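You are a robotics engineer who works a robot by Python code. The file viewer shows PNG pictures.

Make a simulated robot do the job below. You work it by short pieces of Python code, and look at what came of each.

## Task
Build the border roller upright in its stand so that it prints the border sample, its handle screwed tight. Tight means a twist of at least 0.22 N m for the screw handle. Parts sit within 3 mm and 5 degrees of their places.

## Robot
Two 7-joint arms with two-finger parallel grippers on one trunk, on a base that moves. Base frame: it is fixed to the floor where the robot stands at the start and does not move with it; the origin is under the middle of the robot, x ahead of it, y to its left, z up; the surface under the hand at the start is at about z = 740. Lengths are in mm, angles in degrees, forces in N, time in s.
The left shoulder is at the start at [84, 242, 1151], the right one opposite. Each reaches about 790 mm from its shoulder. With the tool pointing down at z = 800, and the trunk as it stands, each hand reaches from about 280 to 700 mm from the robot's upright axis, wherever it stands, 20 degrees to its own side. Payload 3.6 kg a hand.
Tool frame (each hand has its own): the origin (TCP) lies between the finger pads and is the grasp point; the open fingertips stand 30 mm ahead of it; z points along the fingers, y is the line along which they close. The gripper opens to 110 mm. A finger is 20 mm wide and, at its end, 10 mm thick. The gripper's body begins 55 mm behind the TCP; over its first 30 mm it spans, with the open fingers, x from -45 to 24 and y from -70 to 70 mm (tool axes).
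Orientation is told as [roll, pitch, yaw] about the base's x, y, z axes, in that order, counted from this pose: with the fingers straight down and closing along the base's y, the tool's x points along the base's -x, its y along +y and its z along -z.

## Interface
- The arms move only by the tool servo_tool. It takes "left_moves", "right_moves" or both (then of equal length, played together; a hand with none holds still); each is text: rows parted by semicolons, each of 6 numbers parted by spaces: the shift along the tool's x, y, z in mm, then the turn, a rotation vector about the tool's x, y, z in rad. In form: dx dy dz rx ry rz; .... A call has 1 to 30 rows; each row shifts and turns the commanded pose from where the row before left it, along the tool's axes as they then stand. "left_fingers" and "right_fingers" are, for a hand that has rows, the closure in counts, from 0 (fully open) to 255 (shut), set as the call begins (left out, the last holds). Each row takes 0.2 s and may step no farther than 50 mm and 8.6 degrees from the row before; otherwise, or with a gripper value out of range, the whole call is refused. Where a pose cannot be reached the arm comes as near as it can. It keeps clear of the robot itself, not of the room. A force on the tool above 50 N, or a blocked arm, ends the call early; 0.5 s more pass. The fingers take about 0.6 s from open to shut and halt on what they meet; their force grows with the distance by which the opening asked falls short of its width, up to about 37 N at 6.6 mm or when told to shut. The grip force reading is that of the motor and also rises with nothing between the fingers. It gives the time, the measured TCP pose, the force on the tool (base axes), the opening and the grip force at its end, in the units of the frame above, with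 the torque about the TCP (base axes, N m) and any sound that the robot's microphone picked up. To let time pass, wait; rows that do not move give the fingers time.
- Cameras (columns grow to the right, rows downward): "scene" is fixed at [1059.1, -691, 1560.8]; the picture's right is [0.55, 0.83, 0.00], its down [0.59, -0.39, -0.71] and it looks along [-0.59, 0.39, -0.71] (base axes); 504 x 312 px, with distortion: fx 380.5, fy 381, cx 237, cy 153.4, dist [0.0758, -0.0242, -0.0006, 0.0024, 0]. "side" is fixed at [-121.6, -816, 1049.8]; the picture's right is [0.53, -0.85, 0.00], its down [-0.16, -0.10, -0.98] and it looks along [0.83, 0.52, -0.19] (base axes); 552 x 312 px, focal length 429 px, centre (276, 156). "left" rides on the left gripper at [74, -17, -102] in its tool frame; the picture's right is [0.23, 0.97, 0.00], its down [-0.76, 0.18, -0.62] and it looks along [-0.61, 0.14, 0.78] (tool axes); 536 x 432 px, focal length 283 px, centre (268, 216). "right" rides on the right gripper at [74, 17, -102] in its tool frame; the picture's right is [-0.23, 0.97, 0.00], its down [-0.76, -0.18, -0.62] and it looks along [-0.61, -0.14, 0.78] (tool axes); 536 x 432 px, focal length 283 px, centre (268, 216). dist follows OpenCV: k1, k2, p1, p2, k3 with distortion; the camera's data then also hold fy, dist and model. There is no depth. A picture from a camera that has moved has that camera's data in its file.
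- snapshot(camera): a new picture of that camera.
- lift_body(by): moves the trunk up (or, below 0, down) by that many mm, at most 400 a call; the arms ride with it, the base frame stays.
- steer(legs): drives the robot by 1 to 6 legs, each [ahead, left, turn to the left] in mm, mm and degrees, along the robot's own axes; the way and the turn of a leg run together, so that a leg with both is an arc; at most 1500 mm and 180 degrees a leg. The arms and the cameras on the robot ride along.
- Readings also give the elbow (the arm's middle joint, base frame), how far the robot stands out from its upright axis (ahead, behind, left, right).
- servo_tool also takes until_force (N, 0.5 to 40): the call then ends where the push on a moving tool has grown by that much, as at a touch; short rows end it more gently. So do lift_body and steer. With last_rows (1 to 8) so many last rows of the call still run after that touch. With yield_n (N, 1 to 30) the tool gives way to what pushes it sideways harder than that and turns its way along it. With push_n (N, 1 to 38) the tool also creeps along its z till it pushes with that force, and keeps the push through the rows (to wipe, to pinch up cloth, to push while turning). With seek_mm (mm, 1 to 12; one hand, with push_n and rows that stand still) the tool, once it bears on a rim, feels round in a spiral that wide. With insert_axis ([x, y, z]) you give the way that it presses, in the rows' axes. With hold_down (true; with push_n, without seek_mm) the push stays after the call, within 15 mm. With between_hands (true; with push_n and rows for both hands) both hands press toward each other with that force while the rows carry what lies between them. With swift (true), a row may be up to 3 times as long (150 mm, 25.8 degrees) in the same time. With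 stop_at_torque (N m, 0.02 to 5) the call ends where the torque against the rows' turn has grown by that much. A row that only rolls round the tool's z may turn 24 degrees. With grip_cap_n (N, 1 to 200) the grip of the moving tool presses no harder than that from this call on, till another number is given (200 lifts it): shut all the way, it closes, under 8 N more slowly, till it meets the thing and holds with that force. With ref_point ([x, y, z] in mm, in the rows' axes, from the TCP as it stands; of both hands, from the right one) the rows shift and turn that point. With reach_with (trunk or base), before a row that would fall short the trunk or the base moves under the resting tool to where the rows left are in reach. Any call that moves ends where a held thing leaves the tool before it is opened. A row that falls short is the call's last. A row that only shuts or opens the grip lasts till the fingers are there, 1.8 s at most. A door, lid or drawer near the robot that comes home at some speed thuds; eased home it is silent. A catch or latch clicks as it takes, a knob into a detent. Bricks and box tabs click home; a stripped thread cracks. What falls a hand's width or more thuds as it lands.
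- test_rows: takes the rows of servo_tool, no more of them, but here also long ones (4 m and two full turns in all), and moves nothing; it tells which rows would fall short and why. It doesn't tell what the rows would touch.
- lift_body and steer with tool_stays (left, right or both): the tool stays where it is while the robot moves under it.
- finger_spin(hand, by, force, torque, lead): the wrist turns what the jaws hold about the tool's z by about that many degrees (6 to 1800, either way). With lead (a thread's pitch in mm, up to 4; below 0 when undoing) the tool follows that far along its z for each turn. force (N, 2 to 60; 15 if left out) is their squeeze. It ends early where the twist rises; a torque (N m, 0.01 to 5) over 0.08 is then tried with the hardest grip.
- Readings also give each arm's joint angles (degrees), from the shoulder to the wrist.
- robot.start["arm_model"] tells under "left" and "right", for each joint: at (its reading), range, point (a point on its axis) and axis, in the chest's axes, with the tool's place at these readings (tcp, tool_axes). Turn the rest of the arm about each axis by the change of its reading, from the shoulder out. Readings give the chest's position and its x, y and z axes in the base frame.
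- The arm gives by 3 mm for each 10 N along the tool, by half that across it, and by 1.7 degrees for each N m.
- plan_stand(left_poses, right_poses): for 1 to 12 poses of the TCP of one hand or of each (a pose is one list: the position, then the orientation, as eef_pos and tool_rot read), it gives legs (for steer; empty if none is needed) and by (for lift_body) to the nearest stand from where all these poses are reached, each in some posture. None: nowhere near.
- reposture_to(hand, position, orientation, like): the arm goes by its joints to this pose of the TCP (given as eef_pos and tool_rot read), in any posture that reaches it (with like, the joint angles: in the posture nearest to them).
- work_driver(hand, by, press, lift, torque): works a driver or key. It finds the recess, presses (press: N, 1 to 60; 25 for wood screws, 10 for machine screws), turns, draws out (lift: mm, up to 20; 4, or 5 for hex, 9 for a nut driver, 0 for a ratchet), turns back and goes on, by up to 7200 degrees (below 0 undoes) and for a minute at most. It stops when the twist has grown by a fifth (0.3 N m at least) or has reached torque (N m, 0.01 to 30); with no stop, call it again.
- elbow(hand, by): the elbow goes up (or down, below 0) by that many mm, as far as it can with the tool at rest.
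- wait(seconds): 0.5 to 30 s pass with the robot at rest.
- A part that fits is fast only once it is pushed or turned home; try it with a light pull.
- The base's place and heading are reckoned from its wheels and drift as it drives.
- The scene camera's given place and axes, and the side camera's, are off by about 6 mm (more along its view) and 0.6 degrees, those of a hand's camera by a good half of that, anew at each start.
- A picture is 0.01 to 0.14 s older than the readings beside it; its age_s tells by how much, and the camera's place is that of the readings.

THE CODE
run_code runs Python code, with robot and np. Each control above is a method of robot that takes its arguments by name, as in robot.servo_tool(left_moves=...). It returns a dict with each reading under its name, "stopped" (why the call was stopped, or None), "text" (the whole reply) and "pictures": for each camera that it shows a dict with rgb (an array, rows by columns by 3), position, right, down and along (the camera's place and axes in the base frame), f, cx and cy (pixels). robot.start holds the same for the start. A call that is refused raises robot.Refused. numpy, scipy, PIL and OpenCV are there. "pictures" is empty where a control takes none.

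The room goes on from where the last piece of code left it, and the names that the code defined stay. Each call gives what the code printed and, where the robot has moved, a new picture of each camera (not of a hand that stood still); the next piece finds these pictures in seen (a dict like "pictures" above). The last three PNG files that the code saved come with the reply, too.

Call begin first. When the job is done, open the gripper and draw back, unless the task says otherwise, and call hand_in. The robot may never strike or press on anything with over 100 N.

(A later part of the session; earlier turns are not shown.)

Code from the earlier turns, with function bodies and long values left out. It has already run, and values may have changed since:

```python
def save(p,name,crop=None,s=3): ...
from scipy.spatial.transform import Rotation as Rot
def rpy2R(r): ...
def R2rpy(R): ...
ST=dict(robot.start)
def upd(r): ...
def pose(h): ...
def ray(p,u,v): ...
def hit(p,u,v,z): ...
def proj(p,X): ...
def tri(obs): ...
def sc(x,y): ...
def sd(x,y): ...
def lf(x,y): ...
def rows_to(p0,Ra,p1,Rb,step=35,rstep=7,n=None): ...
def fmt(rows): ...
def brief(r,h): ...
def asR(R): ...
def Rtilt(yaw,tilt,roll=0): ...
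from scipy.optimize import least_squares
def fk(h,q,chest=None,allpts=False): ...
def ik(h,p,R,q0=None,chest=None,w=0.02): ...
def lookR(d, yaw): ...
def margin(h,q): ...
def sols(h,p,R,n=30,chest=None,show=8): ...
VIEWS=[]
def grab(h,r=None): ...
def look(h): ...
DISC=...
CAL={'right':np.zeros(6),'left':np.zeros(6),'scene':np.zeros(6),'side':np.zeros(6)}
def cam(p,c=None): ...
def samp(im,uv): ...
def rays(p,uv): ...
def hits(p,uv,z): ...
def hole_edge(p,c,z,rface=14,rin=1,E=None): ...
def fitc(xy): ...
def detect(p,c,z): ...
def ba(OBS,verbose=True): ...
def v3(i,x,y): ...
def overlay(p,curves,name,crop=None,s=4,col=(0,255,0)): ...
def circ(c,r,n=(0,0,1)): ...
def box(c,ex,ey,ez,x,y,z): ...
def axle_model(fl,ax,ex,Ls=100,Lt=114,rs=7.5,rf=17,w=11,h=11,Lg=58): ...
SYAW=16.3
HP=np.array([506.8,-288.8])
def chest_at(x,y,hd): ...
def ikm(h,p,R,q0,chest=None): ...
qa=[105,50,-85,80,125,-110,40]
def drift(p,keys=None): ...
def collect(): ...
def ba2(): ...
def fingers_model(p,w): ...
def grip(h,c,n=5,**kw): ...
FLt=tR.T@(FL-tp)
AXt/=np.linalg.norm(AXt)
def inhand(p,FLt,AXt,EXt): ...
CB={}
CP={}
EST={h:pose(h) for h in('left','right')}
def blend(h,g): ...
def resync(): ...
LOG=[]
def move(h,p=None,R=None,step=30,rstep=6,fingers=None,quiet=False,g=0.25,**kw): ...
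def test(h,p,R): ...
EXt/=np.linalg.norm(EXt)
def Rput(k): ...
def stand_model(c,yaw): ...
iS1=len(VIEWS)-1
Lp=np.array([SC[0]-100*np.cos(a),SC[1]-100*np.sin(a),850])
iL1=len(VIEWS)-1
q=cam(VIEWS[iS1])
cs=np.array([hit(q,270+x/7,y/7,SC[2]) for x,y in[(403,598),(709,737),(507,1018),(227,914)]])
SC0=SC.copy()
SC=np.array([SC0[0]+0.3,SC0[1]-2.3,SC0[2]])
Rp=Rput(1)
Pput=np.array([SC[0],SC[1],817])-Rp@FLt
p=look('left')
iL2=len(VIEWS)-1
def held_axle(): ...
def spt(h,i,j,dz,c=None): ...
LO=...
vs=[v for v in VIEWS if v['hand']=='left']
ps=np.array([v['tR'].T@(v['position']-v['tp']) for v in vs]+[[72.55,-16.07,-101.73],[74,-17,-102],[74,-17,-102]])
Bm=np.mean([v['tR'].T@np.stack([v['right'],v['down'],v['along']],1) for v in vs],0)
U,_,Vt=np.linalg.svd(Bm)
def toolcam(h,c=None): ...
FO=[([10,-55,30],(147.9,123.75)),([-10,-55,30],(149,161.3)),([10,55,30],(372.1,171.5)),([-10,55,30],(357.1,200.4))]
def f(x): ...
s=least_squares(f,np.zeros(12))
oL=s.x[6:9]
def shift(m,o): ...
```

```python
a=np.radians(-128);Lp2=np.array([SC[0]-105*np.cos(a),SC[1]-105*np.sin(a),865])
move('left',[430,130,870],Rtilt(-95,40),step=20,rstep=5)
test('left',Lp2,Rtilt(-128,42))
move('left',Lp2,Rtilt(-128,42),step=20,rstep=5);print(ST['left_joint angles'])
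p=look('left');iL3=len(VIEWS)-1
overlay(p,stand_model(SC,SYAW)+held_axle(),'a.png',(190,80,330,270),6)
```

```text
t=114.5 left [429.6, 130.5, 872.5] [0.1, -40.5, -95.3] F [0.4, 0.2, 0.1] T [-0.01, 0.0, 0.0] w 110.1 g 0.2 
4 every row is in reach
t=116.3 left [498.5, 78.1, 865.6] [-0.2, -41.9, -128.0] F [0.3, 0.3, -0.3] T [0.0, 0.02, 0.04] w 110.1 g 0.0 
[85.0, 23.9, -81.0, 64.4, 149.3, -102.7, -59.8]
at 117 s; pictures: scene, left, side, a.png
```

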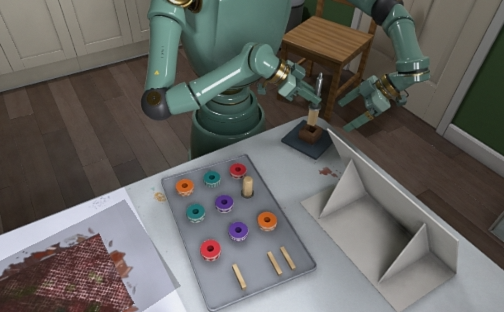

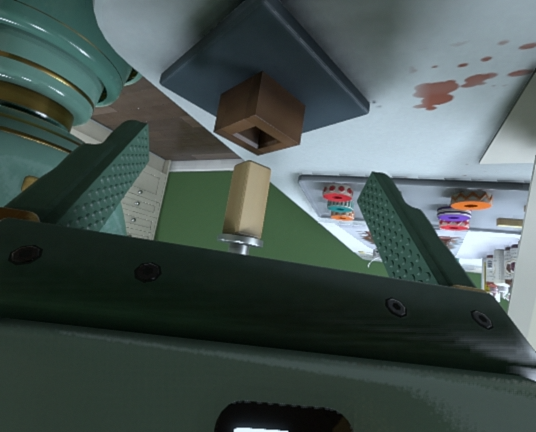

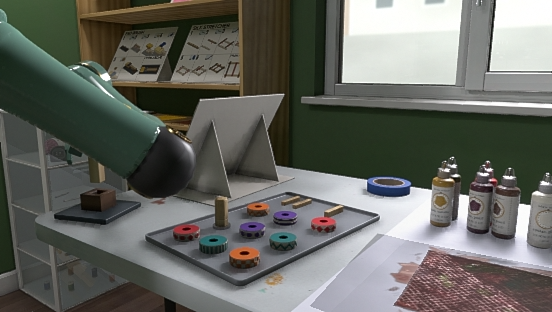

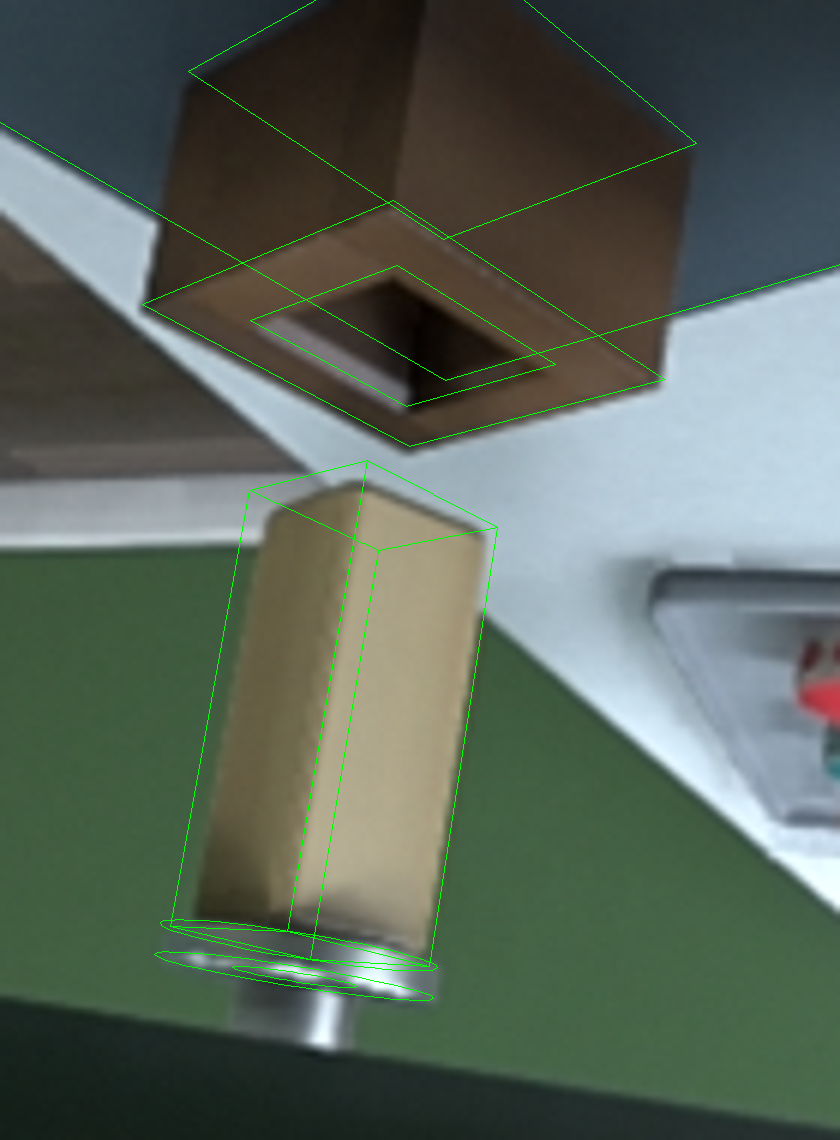

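```python
FLt=FLt+Rp.T@np.array([-1.7,-3.1,1.0]);EXt=Rot.from_rotvec(AXt*np.radians(4)).as_matrix()@EXt
Rp=Rput(1);Pput=np.array([SC[0],SC[1],817])-Rp@FLt;print(R2rpy(Rp),Pput)
move('right',Pput+[0,0,42],Rp,step=5,rstep=1.5,until_force=4,g=0.1)
p=look('left')
overlay(p,stand_model(SC,SYAW)+held_axle(),'a.png',(190,80,330,270),6)
```

```text
[  0.   -56.2   47.92] [423.89 -13.68 858.35]
t=118.0 right [424.1, -13.0, 899.8] [0.2, -56.3, 48.1] F [0.2, 0.0, -1.6] T [-0.03, 0.01, 0.0] w 15.1 g 36.9
at 118 s; pictures: scene, right, side, a.png
```

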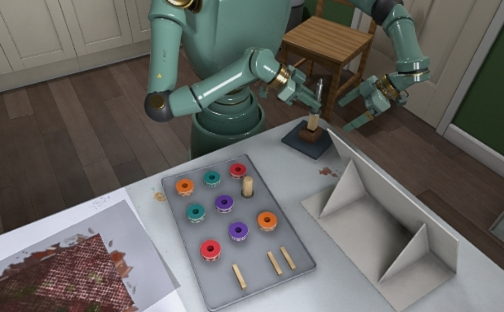

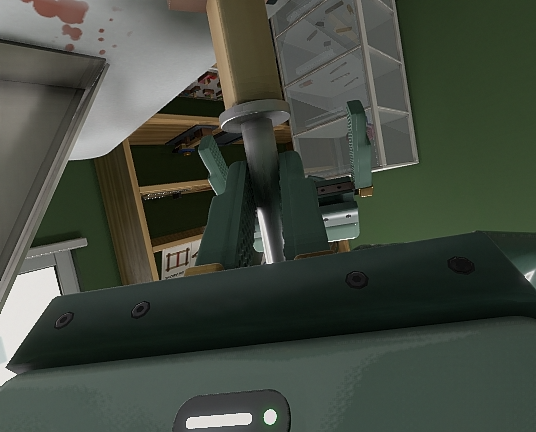

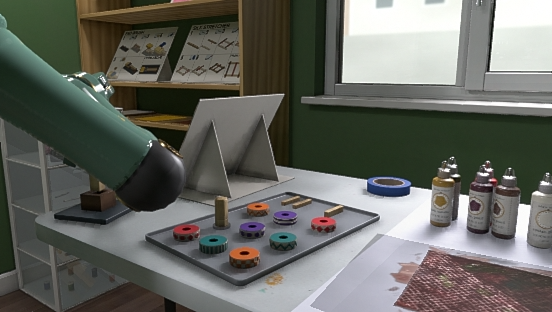

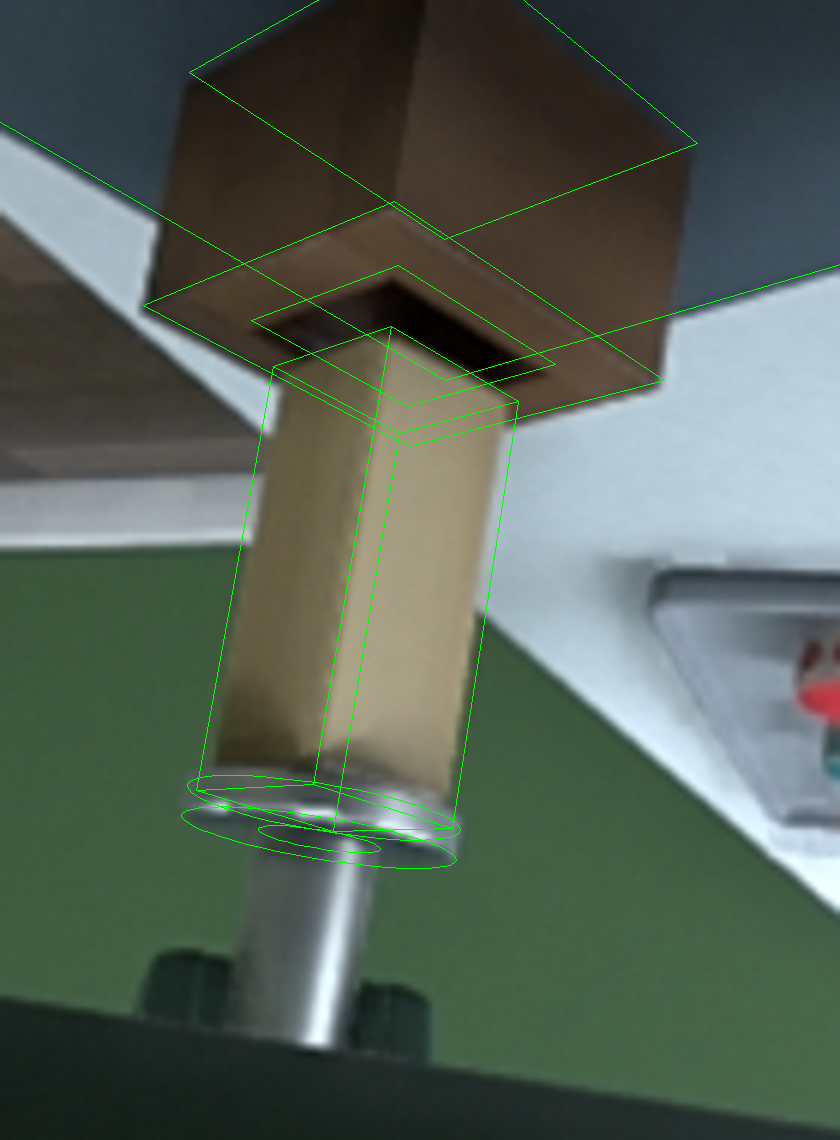

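```python
print(ST['right_elbow'])
r=move('right',Pput+[0,0,15],Rp,step=3,until_force=5,g=0.1);print(ST['right_elbow'])
if not r['stopped']:
    r=move('right',Pput+[0,0,-8],Rp,step=2,until_force=5,g=0.1);print(ST['right_elbow'])
p=look('left');brief(ST,'right')
overlay(p,stand_model(SC,SYAW)+held_axle(),'a.png',(190,60,330,250),6)
```

```text
[234.8, -393.1, 917.9]
t=120.0 right [422.5, -15.5, 891.7] [0.2, -56.3, 48.1] F [-0.9, -0.7, -0.8] T [-0.06, 0.04, -0.03] w 15.1 g 36.7 STOP:stopped in row 5 (right hand): the force on the tool changed by as much as was asked; the commanded pose now lies on the row's line, as far along as the tool got
[229.8, -396.3, 918.8]
t=120.5 right [422.6, -15.4, 891.8] [0.2, -56.3, 48.1] F [0.3, -0.5, -0.7] T [0.01, 0.03, 0.03] w 15.1 g 37.4
at 121 s; pictures: scene, right, side, a.png
```

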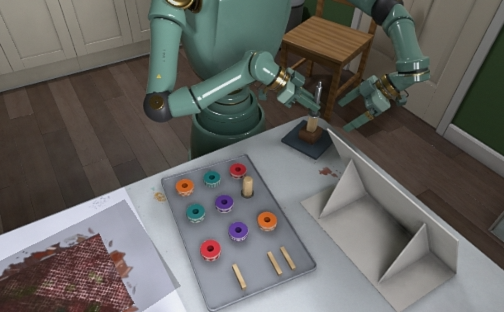

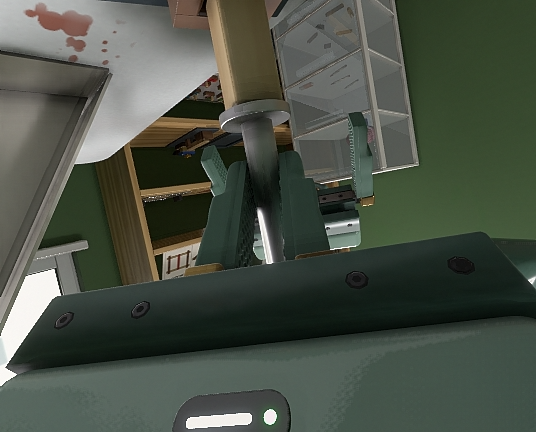

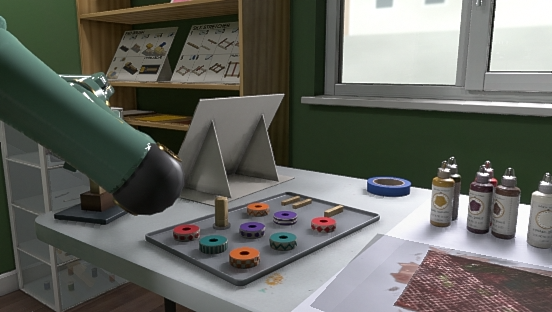

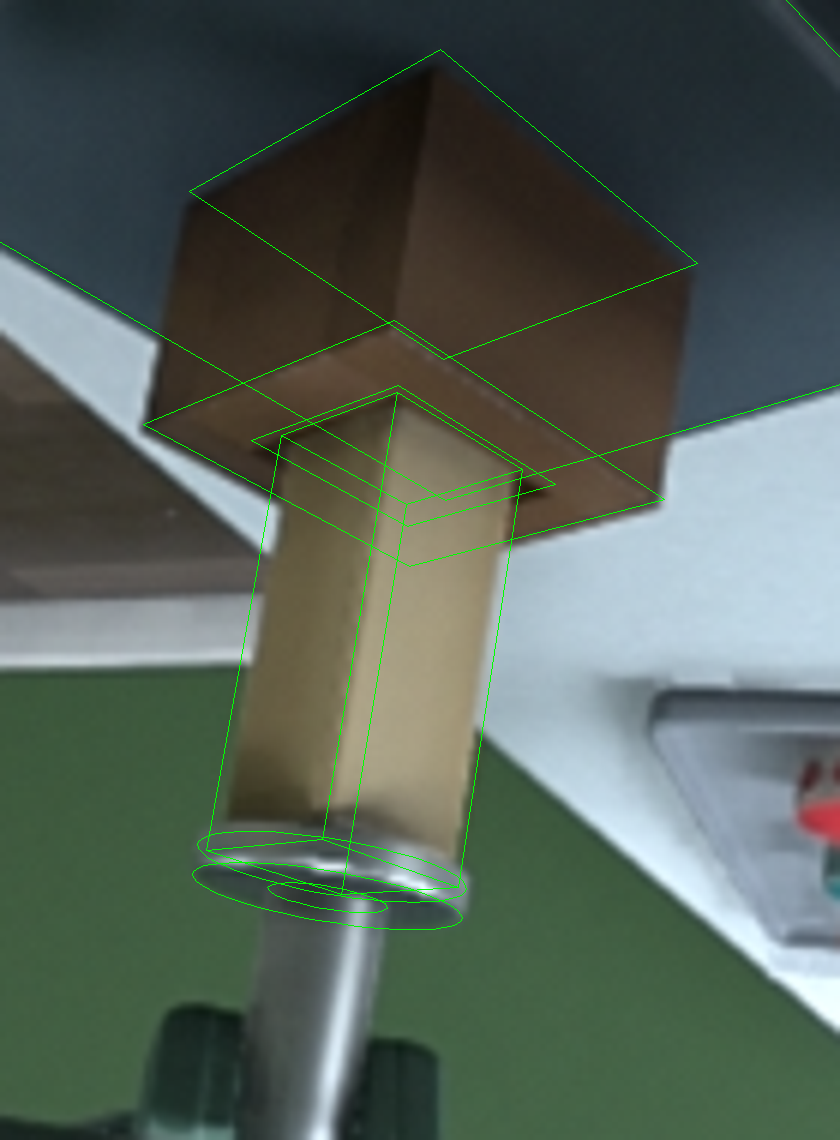

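```python
def rel(h,d,n=1,still=0,rv=None,quiet=False,**kw):
    p,R=EST[h];dt=R.T@np.array(d,float)/n
    rows=[list(dt)+[0,0,0]]*n+[[0]*6]*still
    r=upd(robot.servo_tool(**{h+'_moves':fmt(rows)},**kw));LOG.append(r['text'])
    EST[h]=(p+np.array(d,float),R)
    if r['stopped'] or 'push_n' in kw: blend(h,1)
    if not quiet or r['stopped']: brief(r,h)
    return r
def force(h,t=1.0):
    r=upd(robot.wait(seconds=t));return np.array(r[h+'_ft_force']),np.array(r[h+'_ft_torque'])
EST['right']=(np.array([*Pput[:2],891.7]),Rp)
F0,T0=force('right',1.5);print(F0,T0)
for i in range(6):
    rel('right',[0,0,-1],quiet=True);F,T=force('right');print(ST['right_eef_pos'],F-F0,T-T0)
    if np.linalg.norm(F-F0)>6: break
p=look('left')
overlay(p,stand_model(SC,SYAW)+held_axle(),'a.png',(190,60,330,250),6)
```

```text
[-0.3  0.8 -0.6] [0.   0.06 0.  ]
[422.3, -15.4, 891.5] [-1.7 -2.5  3.5] [-0.08  0.02 -0.03]
[422.3, -15.4, 891.4] [-0.8 -2.4  3.5] [-0.11 -0.04 -0.01]
[422.3, -15.4, 891.4] [-2.  -2.5  6.6] [-0.09  0.07 -0.08]
at 127 s; pictures: scene, side, a.png
```

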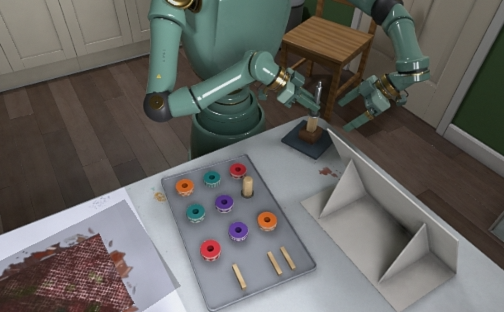

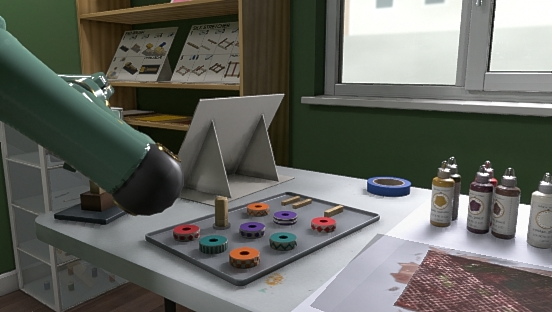

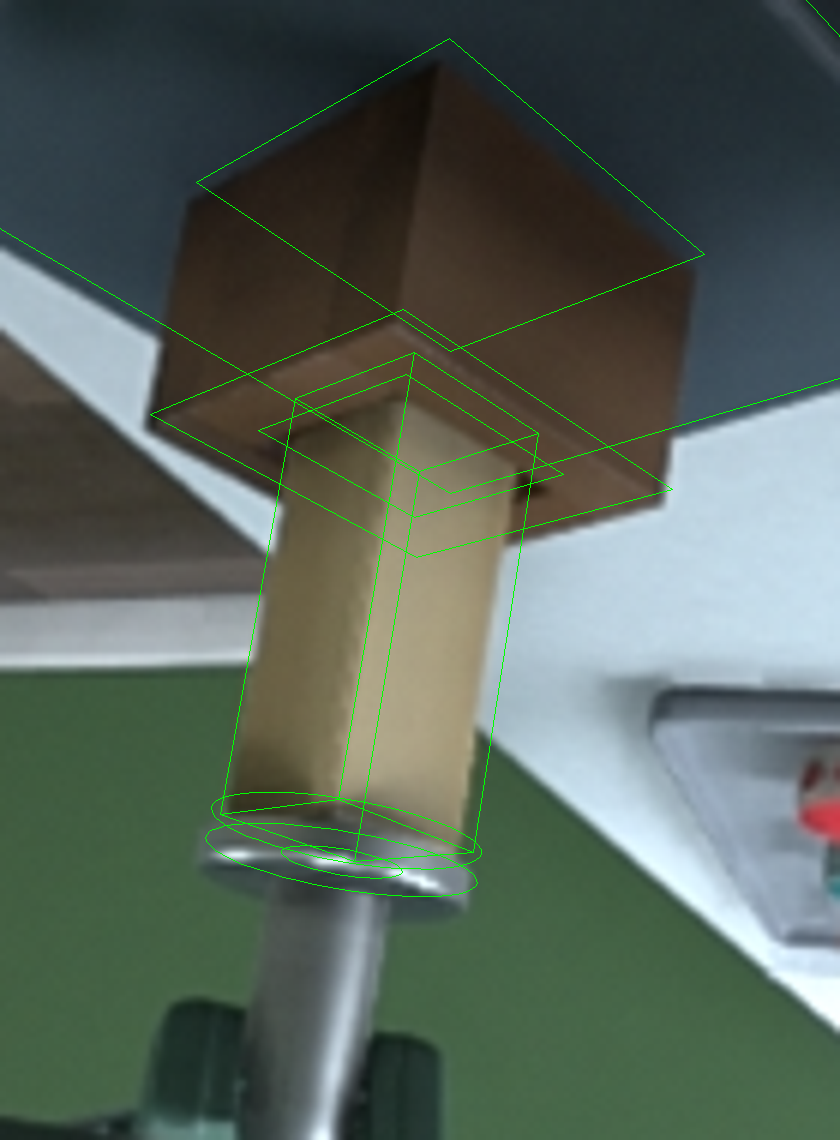

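```python
rel('right',[0,0,3.5],2,quiet=True)
rel('right',[-1.0,-1.3,0],1,quiet=True)
F,T=force('right');print(ST['right_eef_pos'],F-F0,T-T0)
for i in range(6):
    rel('right',[0,0,-1.5],quiet=True);F,T=force('right');print(ST['right_eef_pos'],F-F0,T-T0)
    if np.linalg.norm(F-F0)>6: break
p=look('left')
overlay(p,stand_model(SC,SYAW)+held_axle(),'a.png',(190,60,330,250),6)
```

```text
[423.2, -15.8, 891.5] [ 0.5 -1.1 -0.2] [ 0.   -0.04  0.  ]
[422.6, -15.4, 891.8] [ 1.  -0.3  2.1] [ 0.09 -0.17 -0.04]
[422.8, -15.4, 891.7] [ 0.2 -0.9  4.5] [ 0.08 -0.05 -0.04]
[422.6, -15.5, 891.6] [-0.5 -1.3  8.8] [ 0.09 -0.1  -0.13]
at 134 s; pictures: scene, side, a.png
```

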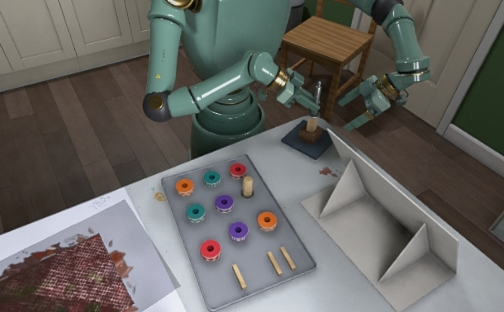

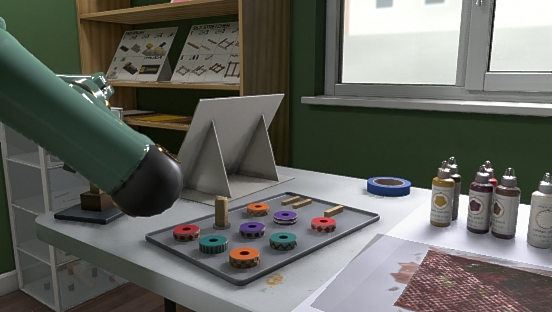

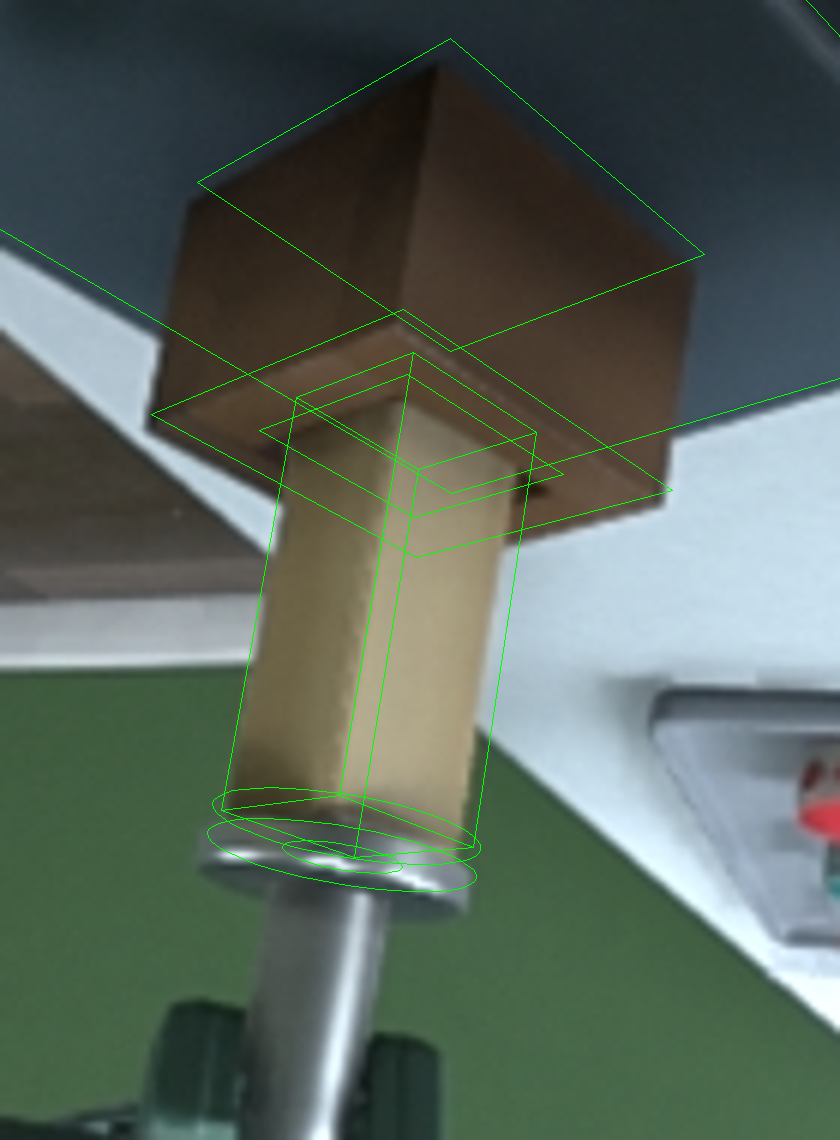

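```python
def spin_axle(deg,dz=0):
    p,R=EST['right'];c=p+R@FLt;Q=Rot.from_euler('z',deg,degrees=True).as_matrix()
    return move('right',c+Q@(p-c)+[0,0,dz],Q@R,step=2,rstep=1,g=0,quiet=True)
rel('right',[0,0,1.5],quiet=True)
F,T=force('right');print(ST['right_eef_pos'],ST['right_tool_rot'],F-F0,T-T0)
for i in range(4):
    spin_axle(-1.5);F,T=force('right');print(ST['right_eef_pos'],ST['right_tool_rot'],F-F0,T-T0)
    if F[2]-F0[2]<1.5 or np.linalg.norm(F-F0)>10 or T[2]>0.1: break
p=look('left');save(p,'a.png',(200,90,320,230),8);p=look('right');save(p,'b.png',(150,0,330,150),6)
```

```text
[423.0, -15.3, 891.7] [0.3, -56.5, 47.8] [-0.6 -0.7  4.2] [ 0.   -0.03 -0.07]
[422.3, -14.3, 890.4] [0.1, -56.4, 46.3] [-0.4 -0.6 -0.9] [-0.04  0.11  0.01]
at 138 s; pictures: scene, side, a.png, b.png
```

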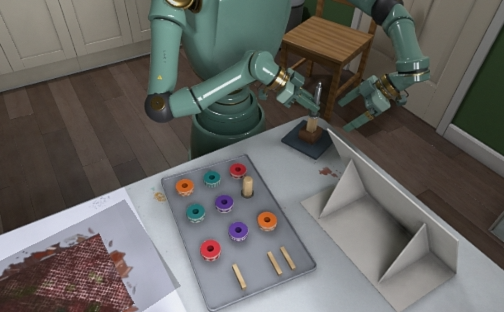

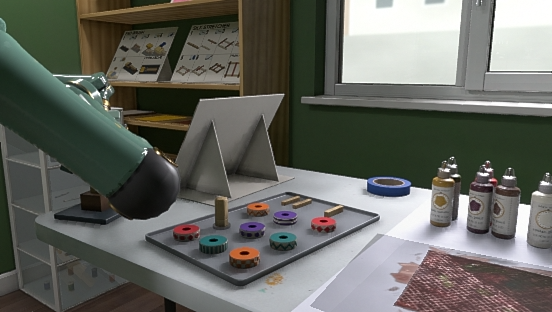

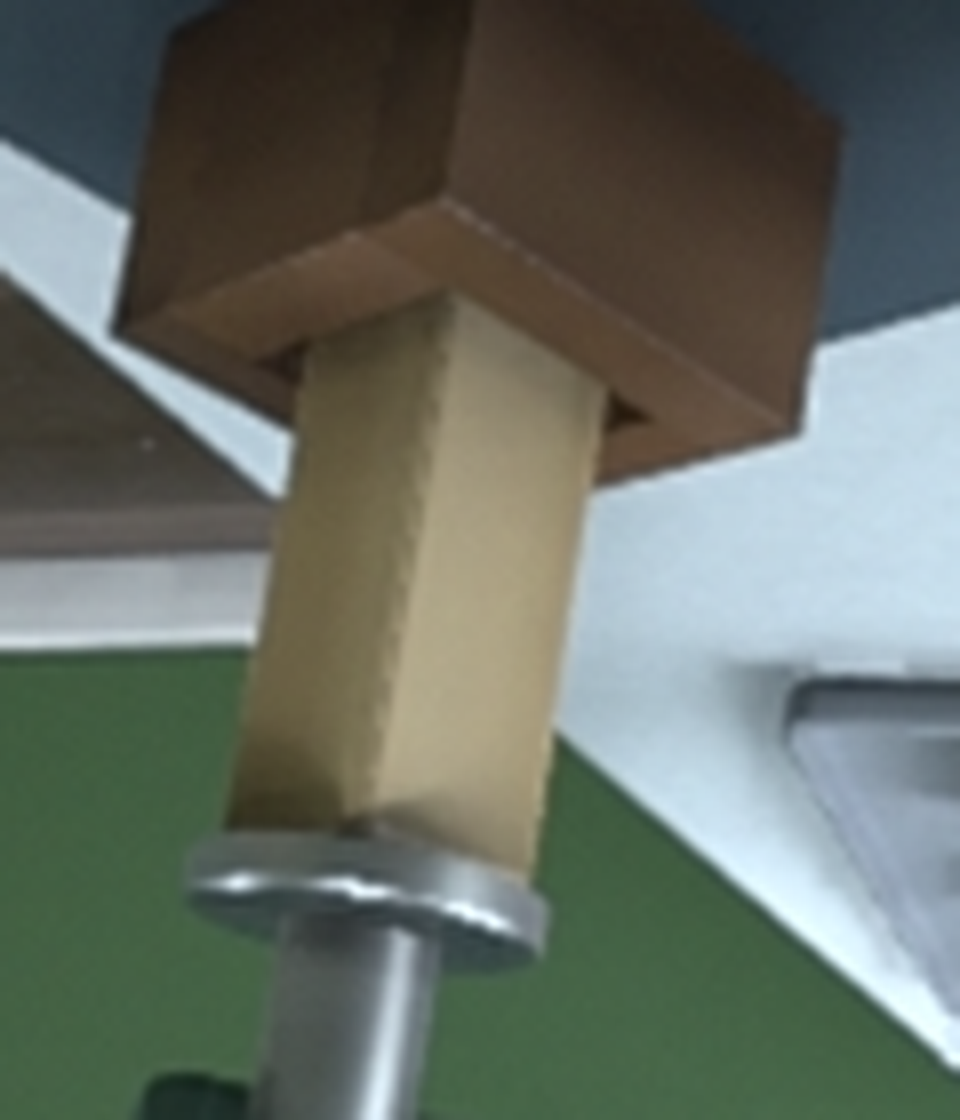

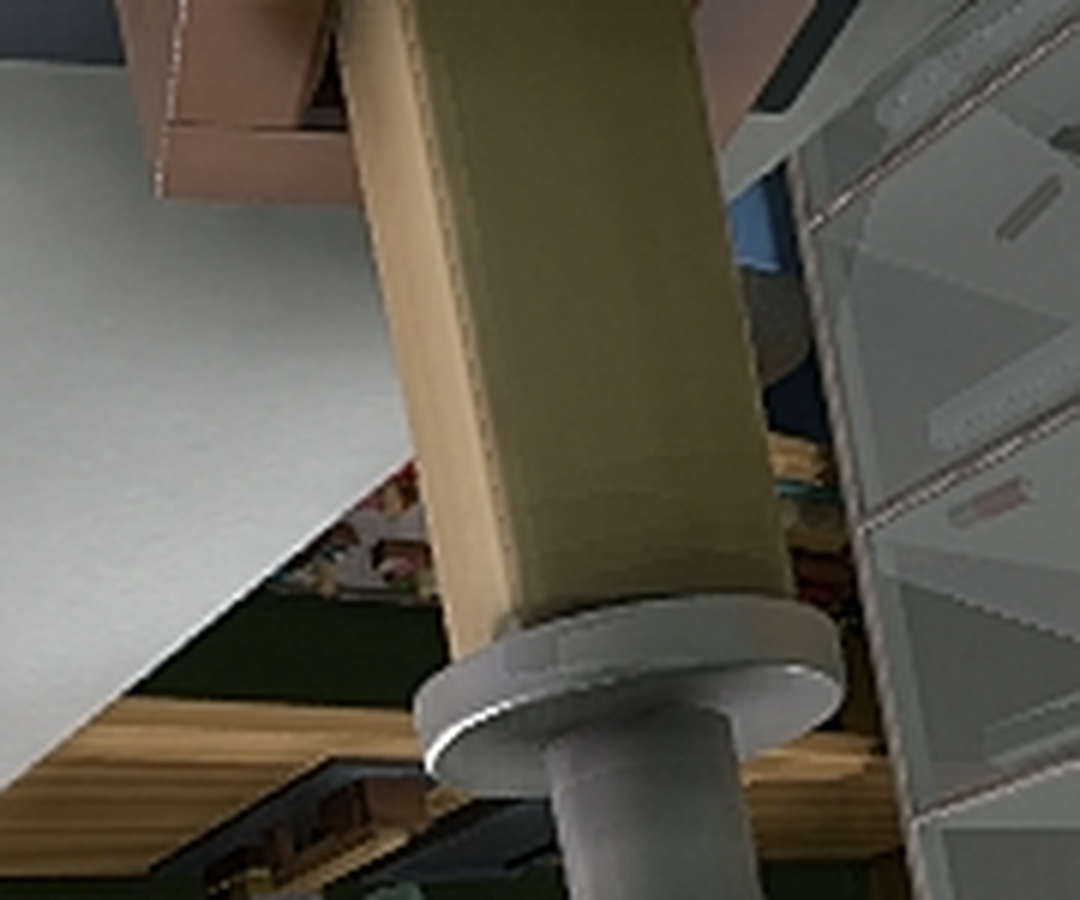

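```python
spin_axle(-0.7)
for i in range(4):
    r=rel('right',[0,0,-10],5,until_force=6);F,T=force('right');print(ST['right_eef_pos'],F-F0,T-T0,ST['right_elbow'])
    if r['stopped']: break
p=look('left');overlay(p,stand_model(SC,SYAW)+held_axle(),'a.png',(190,60,330,250),6)
```

```text
t=139.9 right [420.9, -14.1, 879.9] [0.0, -56.3, 45.9] F [0.2, -0.1, -0.7] T [-0.01, -0.01, 0.03] w 15.1 g 36.9 
[420.8, -14.1, 879.9] [ 0.3 -1.4  0. ] [-0.06 -0.06  0.02] [228.6, -391.1, 907.7]
t=142.3 right [421.3, -14.5, 869.6] [0.0, -56.6, 46.0] F [1.6, 1.4, -0.2] T [0.08, -0.13, -0.02] w 15.1 g 36.9 
[421.3, -14.6, 869.5] [2.4 0.  0.1] [ 0.05 -0.21 -0.09] [219.0, -393.2, 899.8]
t=144.8 right [421.7, -13.9, 860.2] [-0.3, -56.6, 45.9] F [3.2, 1.2, 2.0] T [0.08, -0.18, -0.06] w 15.1 g 36.5 
[421.7, -13.9, 860.2] [ 2.5 -0.6  2. ] [ 0.05 -0.26 -0.06] [214.8, -391.6, 900.9]
t=146.9 right [421.7, -13.9, 860.2] [-0.2, -56.6, 46.0] F [-0.2, -0.5, -0.5] T [-0.01, 0.02, -0.03] w 15.1 g 37.1 STOP:stopped in row 3 (right hand): the force on the tool changed by as much as was asked; the commanded pose now lies on the row's line, as far along as the tool got
[421.7, -13.6, 860.2] [ 2.7 -0.4  1.7] [ 0.09 -0.24 -0.03] [213.6, -394.3, 894.4]
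at 148 s; pictures: scene, right, side, a.png
```

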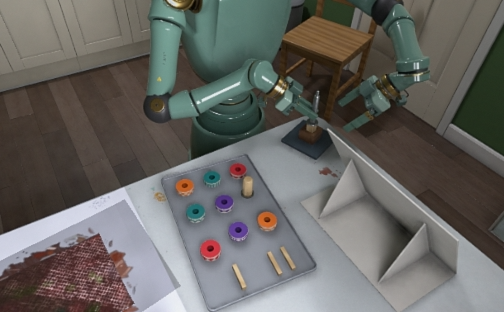

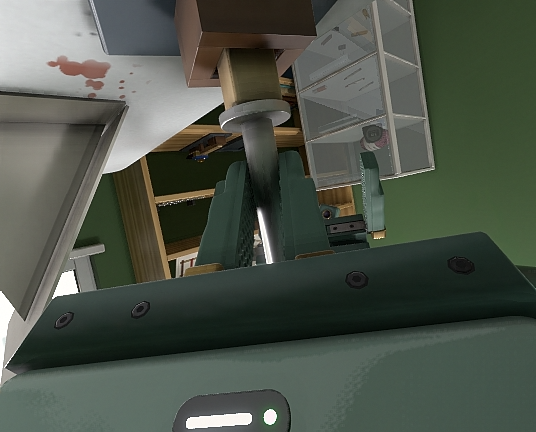

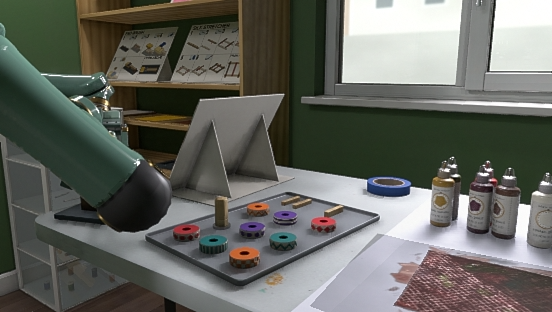

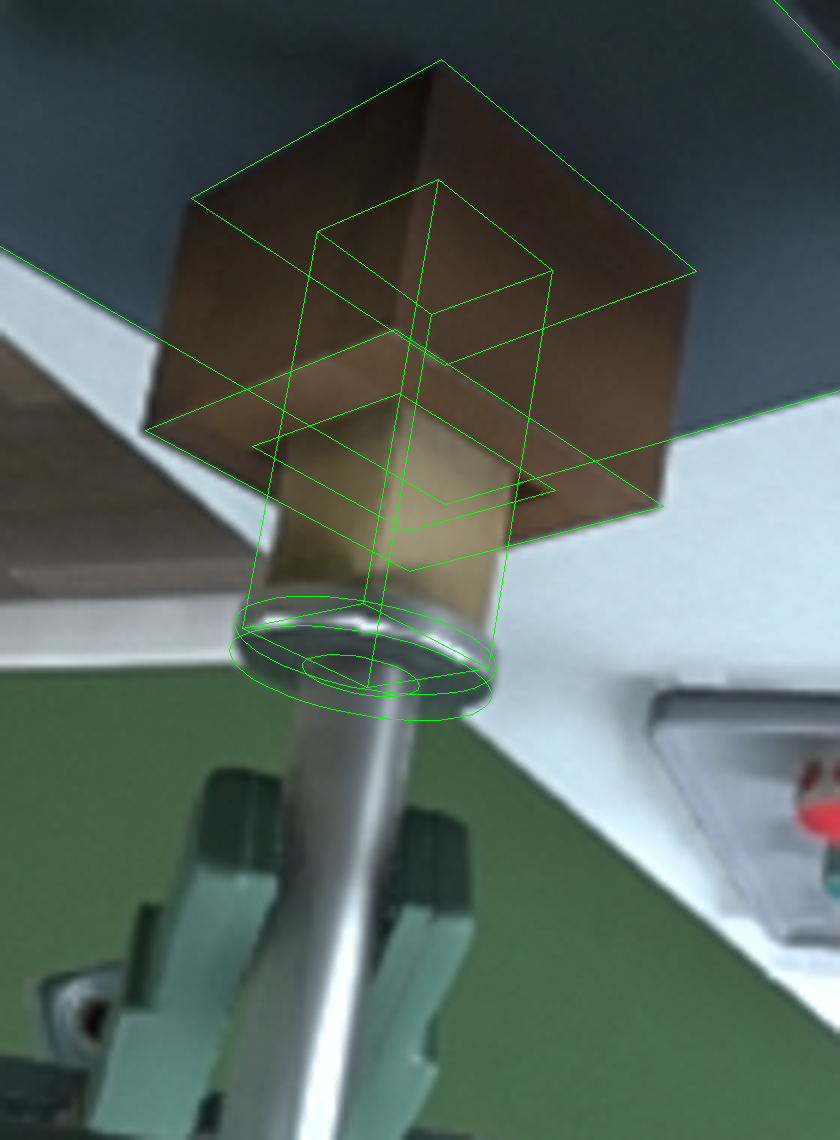

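```python
grip('right',150,5)
p,R=EST['right']
move('right',p-R[:,2]*45+[0,0,20],R,step=10)
p=look('left');overlay(p,stand_model(SC,SYAW),'a.png',(190,60,330,250),6)
print(ST['right_joint angles'])
```

```text
t=149.8 right [421.8, -15.3, 860.2] [-0.4, -56.4, 46.1] F [0.1, 0.5, 0.4] T [0.01, -0.02, 0.01] w 44.5 g 0.1 
t=151.3 right [395.4, -39.5, 904.9] [-0.5, -56.5, 46.0] F [-0.5, -0.5, 0.4] T [0.04, 0.04, 0.01] w 44.5 g 0.2 
[46.4, 38.8, -58.6, 137.8, 44.5, -76.2, 56.2]
at 152 s; pictures: scene, right, side, a.png
```

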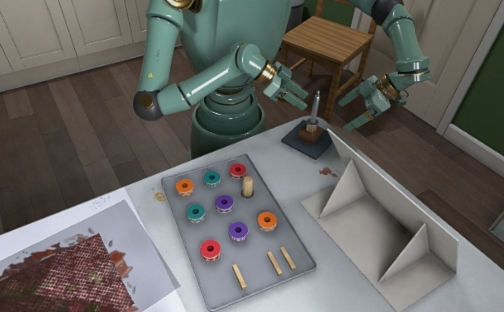

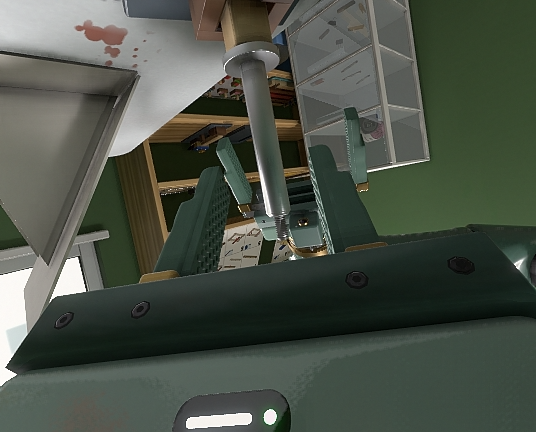

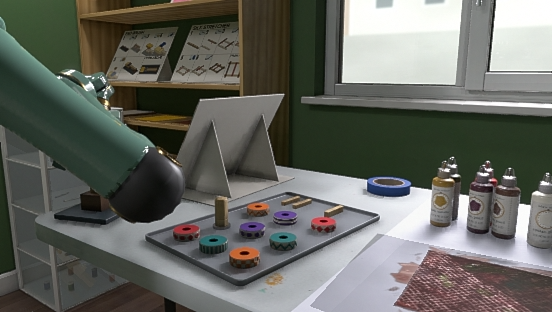

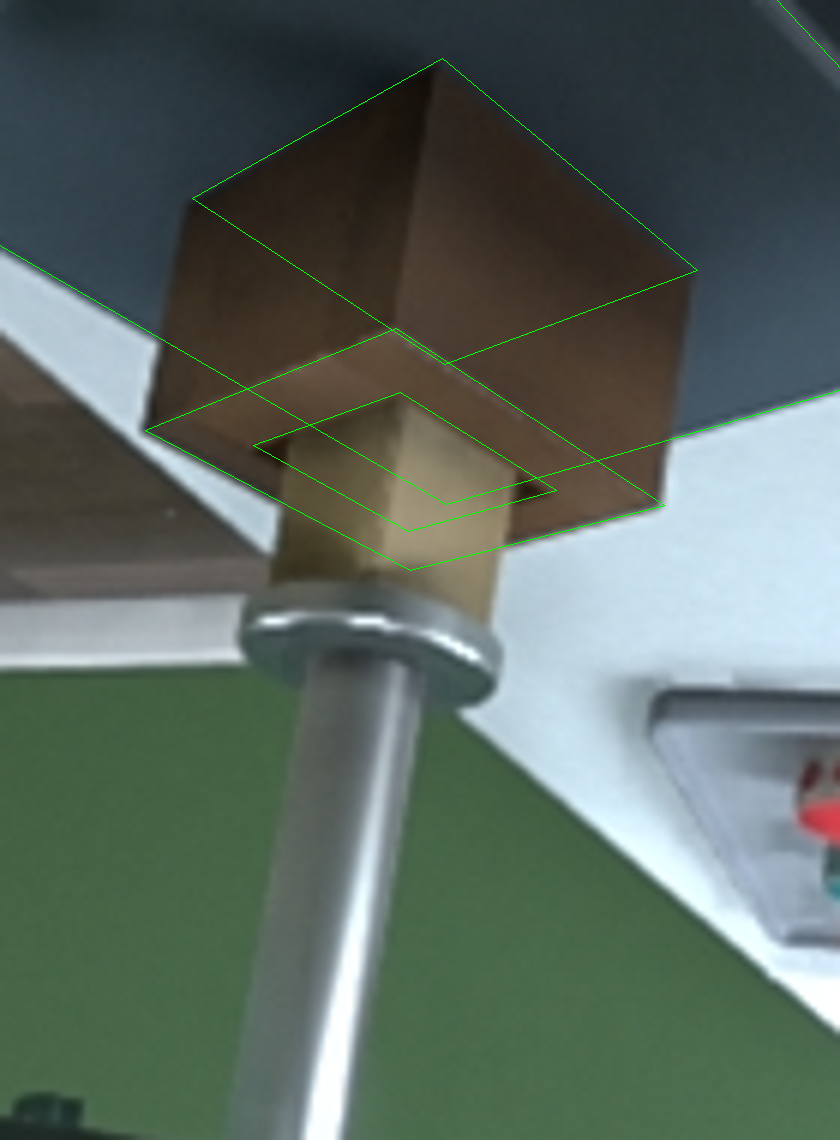

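```python
move('right',[385,-90,960],Rtilt(50,35),step=20,rstep=5)
move('left',[470,190,950],Rtilt(-100,35),step=25)
move('right',[430,-130,1010],Rtilt(50,0),step=25,fingers=0);print(ST['right_joint angles'])
def discpose(c,zb,yaw,tilt=-30):
    # TCP for a disc whose centre is c and bottom at zb
    R=Rtilt(yaw,tilt);return np.array([c[0],c[1],zb+3.7])-R@np.array([-6.,0,30]),R
cur=(np.array(ST['chest position']),np.array(ST['chest axes']).T)
for nm,ch in(('cur',cur),('orig',chest_at(3.6,0,0))):
    print(nm)
    for k,c,zb,yaws in[('put hi',SC,940,(0,45,90,180,225)),('put lo',SC,817,(0,45,90,180,225)),('teal2',DISC['teal2'],743,(0,60,120)),('red2',DISC['red2'],743,(0,60,120,170)),('red1',DISC['red1'],743,(90,135,-60)),('or1',DISC['orange1'],743,(0,60))]:
        for y in yaws:
            pp,R=discpose(c,zb,y);q0=np.array(qa,float);q0[6]=(70-y+180)%360-180
            q,e=ikm('right',pp,R,q0,ch);print(k,y,q.round(0).astype(int),round(e),margin('right',q).min().round(0))
```

```text
t=153.4 right [387.4, -89.9, 960.9] [0.1, -35.0, 49.9] F [-0.9, 0.8, -1.1] T [-0.02, -0.02, -0.01] w 44.5 g 0.0 
t=155.0 left [468.4, 189.2, 949.5] [0.1, -35.1, -99.6] F [-0.6, -0.7, 0.0] T [-0.06, 0.02, -0.02] w 110.1 g 0.0 
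t=156.7 right [429.2, -130.6, 1010.3] [0.2, 0.1, 50.2] F [-0.1, -0.4, -0.1] T [0.0, 0.01, -0.01] w 109.7 g 0.0 
[104.5, 34.3, -78.4, 108.0, 141.5, -127.2, 69.7]
cur
put hi 0 [  98    5  -80   66  162 -139  120] 14 2.0
put hi 45 [ 108   -4  -98   65  162 -140   78] 29 2.0
put hi 90 [ 118   -9 -108   74  154 -133   36] 0 10.0
put hi 180 [ 112   14  -96  117  102 -108  -42] 0 27.0
put hi 225 [  96   28  -81  120   95  -93 -105] 0 24.0
put lo 0 [  88    2  -87   58  147 -127  102] 0 17.0
put lo 45 [  94   -9  -99   53  149 -137   70] 0 14.0
put lo 90 [  98   -9 -106   70  133 -131   37] 0 14.0
put lo 180 [  88   14  -97  113   80 -111  -43] 0 31.0
put lo 225 [  77   28  -84  117   72  -86 -111] 0 27.0
teal2 0 [  83   25  -85   11  127 -127   31] 4 9.0
teal2 60 [  81   43  -88   66  104 -120    6] 0 44.0
teal2 120 [ 63  60 -72  97  69 -99 -48] 0 47.0
red2 0 [  87   24  -87   11  122 -117   26] 99 9.0
red2 60 [  85   17  -84   11   89 -100  -31] 38 9.0
red2 120 [ 69  40 -62  59  63 -90 -73] 0 57.0
red2 170 [  70   55  -72   69   76  -56 -135] 0 37.0
red1 90 [  87   36 -105  102  105 -122   23] 0 42.0
red1 135 [  70   48  -89  119   73 -117  -22] 0 25.0
red1 -60 [ 64  53 -67  86 129 -98 114] 0 35.0
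or1 0 [  79   55  -88   72  134 -122   59] 0 30.0
or1 60 [  81   57  -95   95  108 -121   24] 0 43.0
orig
put hi 0 [ 110   13  -81   90  162 -124  127] 40 2.0
put hi 45 [ 123    4  -98   90  162 -125   82] 64 2.0
put hi 90 [ 138   -6 -107   91  162 -124   39] 19 2.0
put hi 180 [ 131   12  -92  125  120 -111  -31] 0 19.0
put hi 225 [115  27 -79 131 109 -97 -90] 0 13.0
put lo 0 [ 104   11  -93   85  155 -116  113] 0 9.0
put lo 45 [ 112   -2 -104   79  161 -128   81] 0 3.0
put lo 90 [ 118   -8 -108   90  148 -126   48] 0 15.0
put lo 180 [ 113    9 -102  127   98 -112  -23] 0 17.0
put lo 225 [ 94  28 -87 133  83 -96 -90] 0 11.0
teal2 0 [  98   55  -97   69  145 -130   61] 0 19.0
teal2 60 [ 100   59 -101   94  118 -127   22] 0 37.0
teal2 120 [  73   74  -73  119   80 -109  -37] 0 25.0
red2 0 [  97   26  -93   11  137 -133   33] 33 9.0
red2 60 [  94   38  -87   52  107 -125   -3] 0 39.0
red2 120 [  80   58  -73   90   78 -102  -55] 0 54.0
red2 170 [  69   71  -63   95   78  -67 -123] 0 49.0
red1 90 [ 108   41 -114  123  118 -124   38] 0 21.0
red1 135 [  94   53 -104  139   90 -127   -1] 0 5.0
red1 -60 [ 79  69 -77 109 134 -92 122] 0 30.0
or1 0 [  95   71  -96   98  141 -125   71] 0 23.0
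or1 60 [  98   70 -102  118  119 -130   37] 0 26.0
at 157 s; pictures: scene, right, left, side
```

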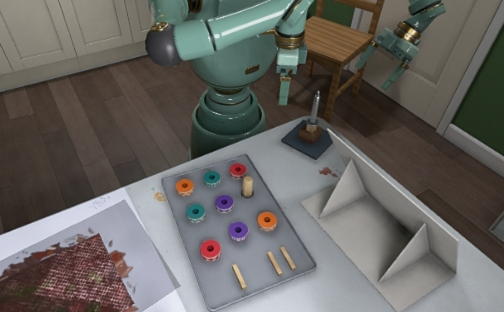

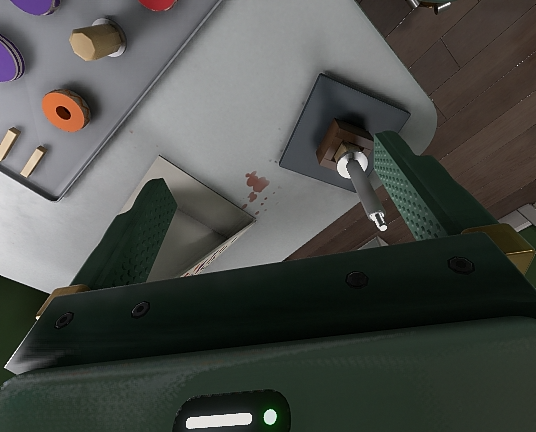

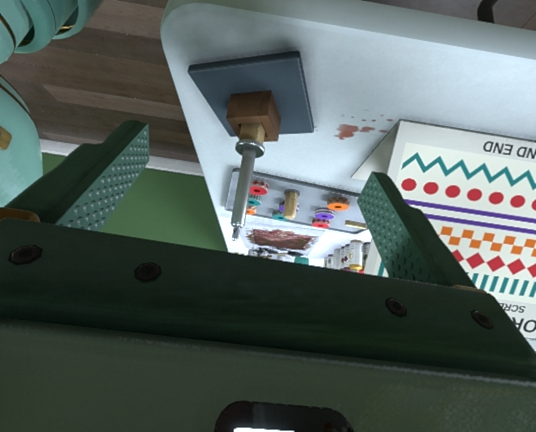

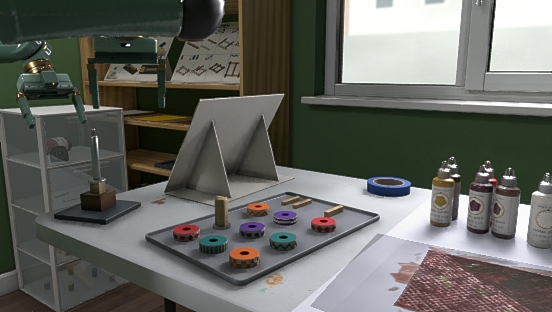

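```python
a=look('right');b=look('left')
def upright(c0,c1):
    ax=(c1-c0)/np.linalg.norm(c1-c0);return [circ(c0,18,ax),circ(c0,8,ax),circ(c0+ax*96,8,ax),circ(c0+ax*112,4,ax)]
m=upright(np.array([*SC[:2],817.]),np.array([*SC[:2],929.]))
overlay(a,m,'a.png',(320,135,410,245),9);overlay(b,m,'b.png',(205,125,285,255),8)
def clear_handle(pp,R):
    g=np.array([[x,y,z] for x in np.linspace(-45,24,8) for y in np.linspace(-70,70,15) for z in(-55,-70,-85)]+[[x,y,z] for x in np.linspace(-55,45,8) for y in np.linspace(-70,70,15) for z in(-85,-110,-140)]+[[x,y,z] for x in(-12,12) for y in(-50,-32,32,50) for z in(-50,-20,0,30)])
    W=pp+g@R.T;dr=np.maximum(0,np.linalg.norm(W[:,:2]-HP,axis=1)-15);dz=np.maximum(0,W[:,2]-803)
    return np.hypot(dr,dz).min()
for k in('teal2','red1','purple2','orange1','red2','teal1'):
    for y in(120,150,180):
        pp,R=discpose(DISC[k],742,y);q0=np.array(qa,float);q0[6]=70-y
        q,e=ikm('right',pp,R,q0);print(k,y,q.round(0).astype(int),round(e),margin('right',q).min().round(0),'clear',clear_handle(pp,R).round(0),'elbow',fk('right',q,None,True)[3].round(0))
```

```text
teal2 120 [ 63  59 -71  97  69 -99 -48] 0 47.0 clear 25.0 elbow [ 200. -496. 1013.]
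teal2 150 [ 57  68 -69 103  60 -74 -84] 0 41.0 clear 55.0 elbow [ 160. -521. 1030.]
teal2 180 [  59   75  -72  100   68  -49 -129] 0 43.0 clear 81.0 elbow [ 138. -535. 1053.]
red1 120 [  79   44  -97  114   85 -121   -3] 0 30.0 clear 27.0 elbow [ 277. -436. 1021.]
red1 150 [  59   53  -78  123   62 -109  -45] 0 21.0 clear 48.0 elbow [ 213. -472.  982.]
red1 180 [ 51  62 -70 125  52 -82 -88] 0 19.0 clear 48.0 elbow [ 168. -504.  996.]
purple2 120 [ 71  36 -70  68  67 -99 -57] 0 59.0 clear 22.0 elbow [ 288. -404.  992.]
purple2 150 [ 67  46 -69  79  63 -80 -89] 0 65.0 clear 22.0 elbow [ 252. -448.  996.]
purple2 180 [  71   54  -76   79   73  -57 -131] 0 41.0 clear 14.0 elbow [ 234. -476. 1019.]
orange1 120 [  55   70  -72  118   68 -104  -33] 0 26.0 clear 76.0 elbow [ 149. -525. 1030.]
orange1 150 [ 41  79 -62 123  52 -76 -70] 0 21.0 clear 100.0 elbow [ 105. -543. 1055.]
orange1 180 [  30   87  -54  119   52  -46 -112] 0 25.0 clear 111.0 elbow [  82. -551. 1089.]
red2 120 [ 69  40 -62  59  62 -90 -73] 0 57.0 clear 87.0 elbow [ 275. -422.  993.]
red2 150 [  67   50  -66   69   66  -70 -106] 0 66.0 clear 70.0 elbow [ 239. -465. 1005.]
red2 180 [  67   55  -68   66   84  -54 -154] 0 18.0 clear 95.0 elbow [ 224. -482. 1017.]
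teal1 120 [  67   58  -85  118   75 -116  -17] 0 26.0 clear 39.0 elbow [ 211. -490. 1015.]
teal1 150 [ 49  66 -68 125  56 -95 -58] 0 19.0 clear 43.0 elbow [ 152. -516. 1009.]
teal1 180 [ 47  76 -68 125  50 -64 -99] 0 19.0 clear 62.0 elbow [ 120. -538. 1045.]
at 158 s; pictures: scene, side, a.png, b.png
```

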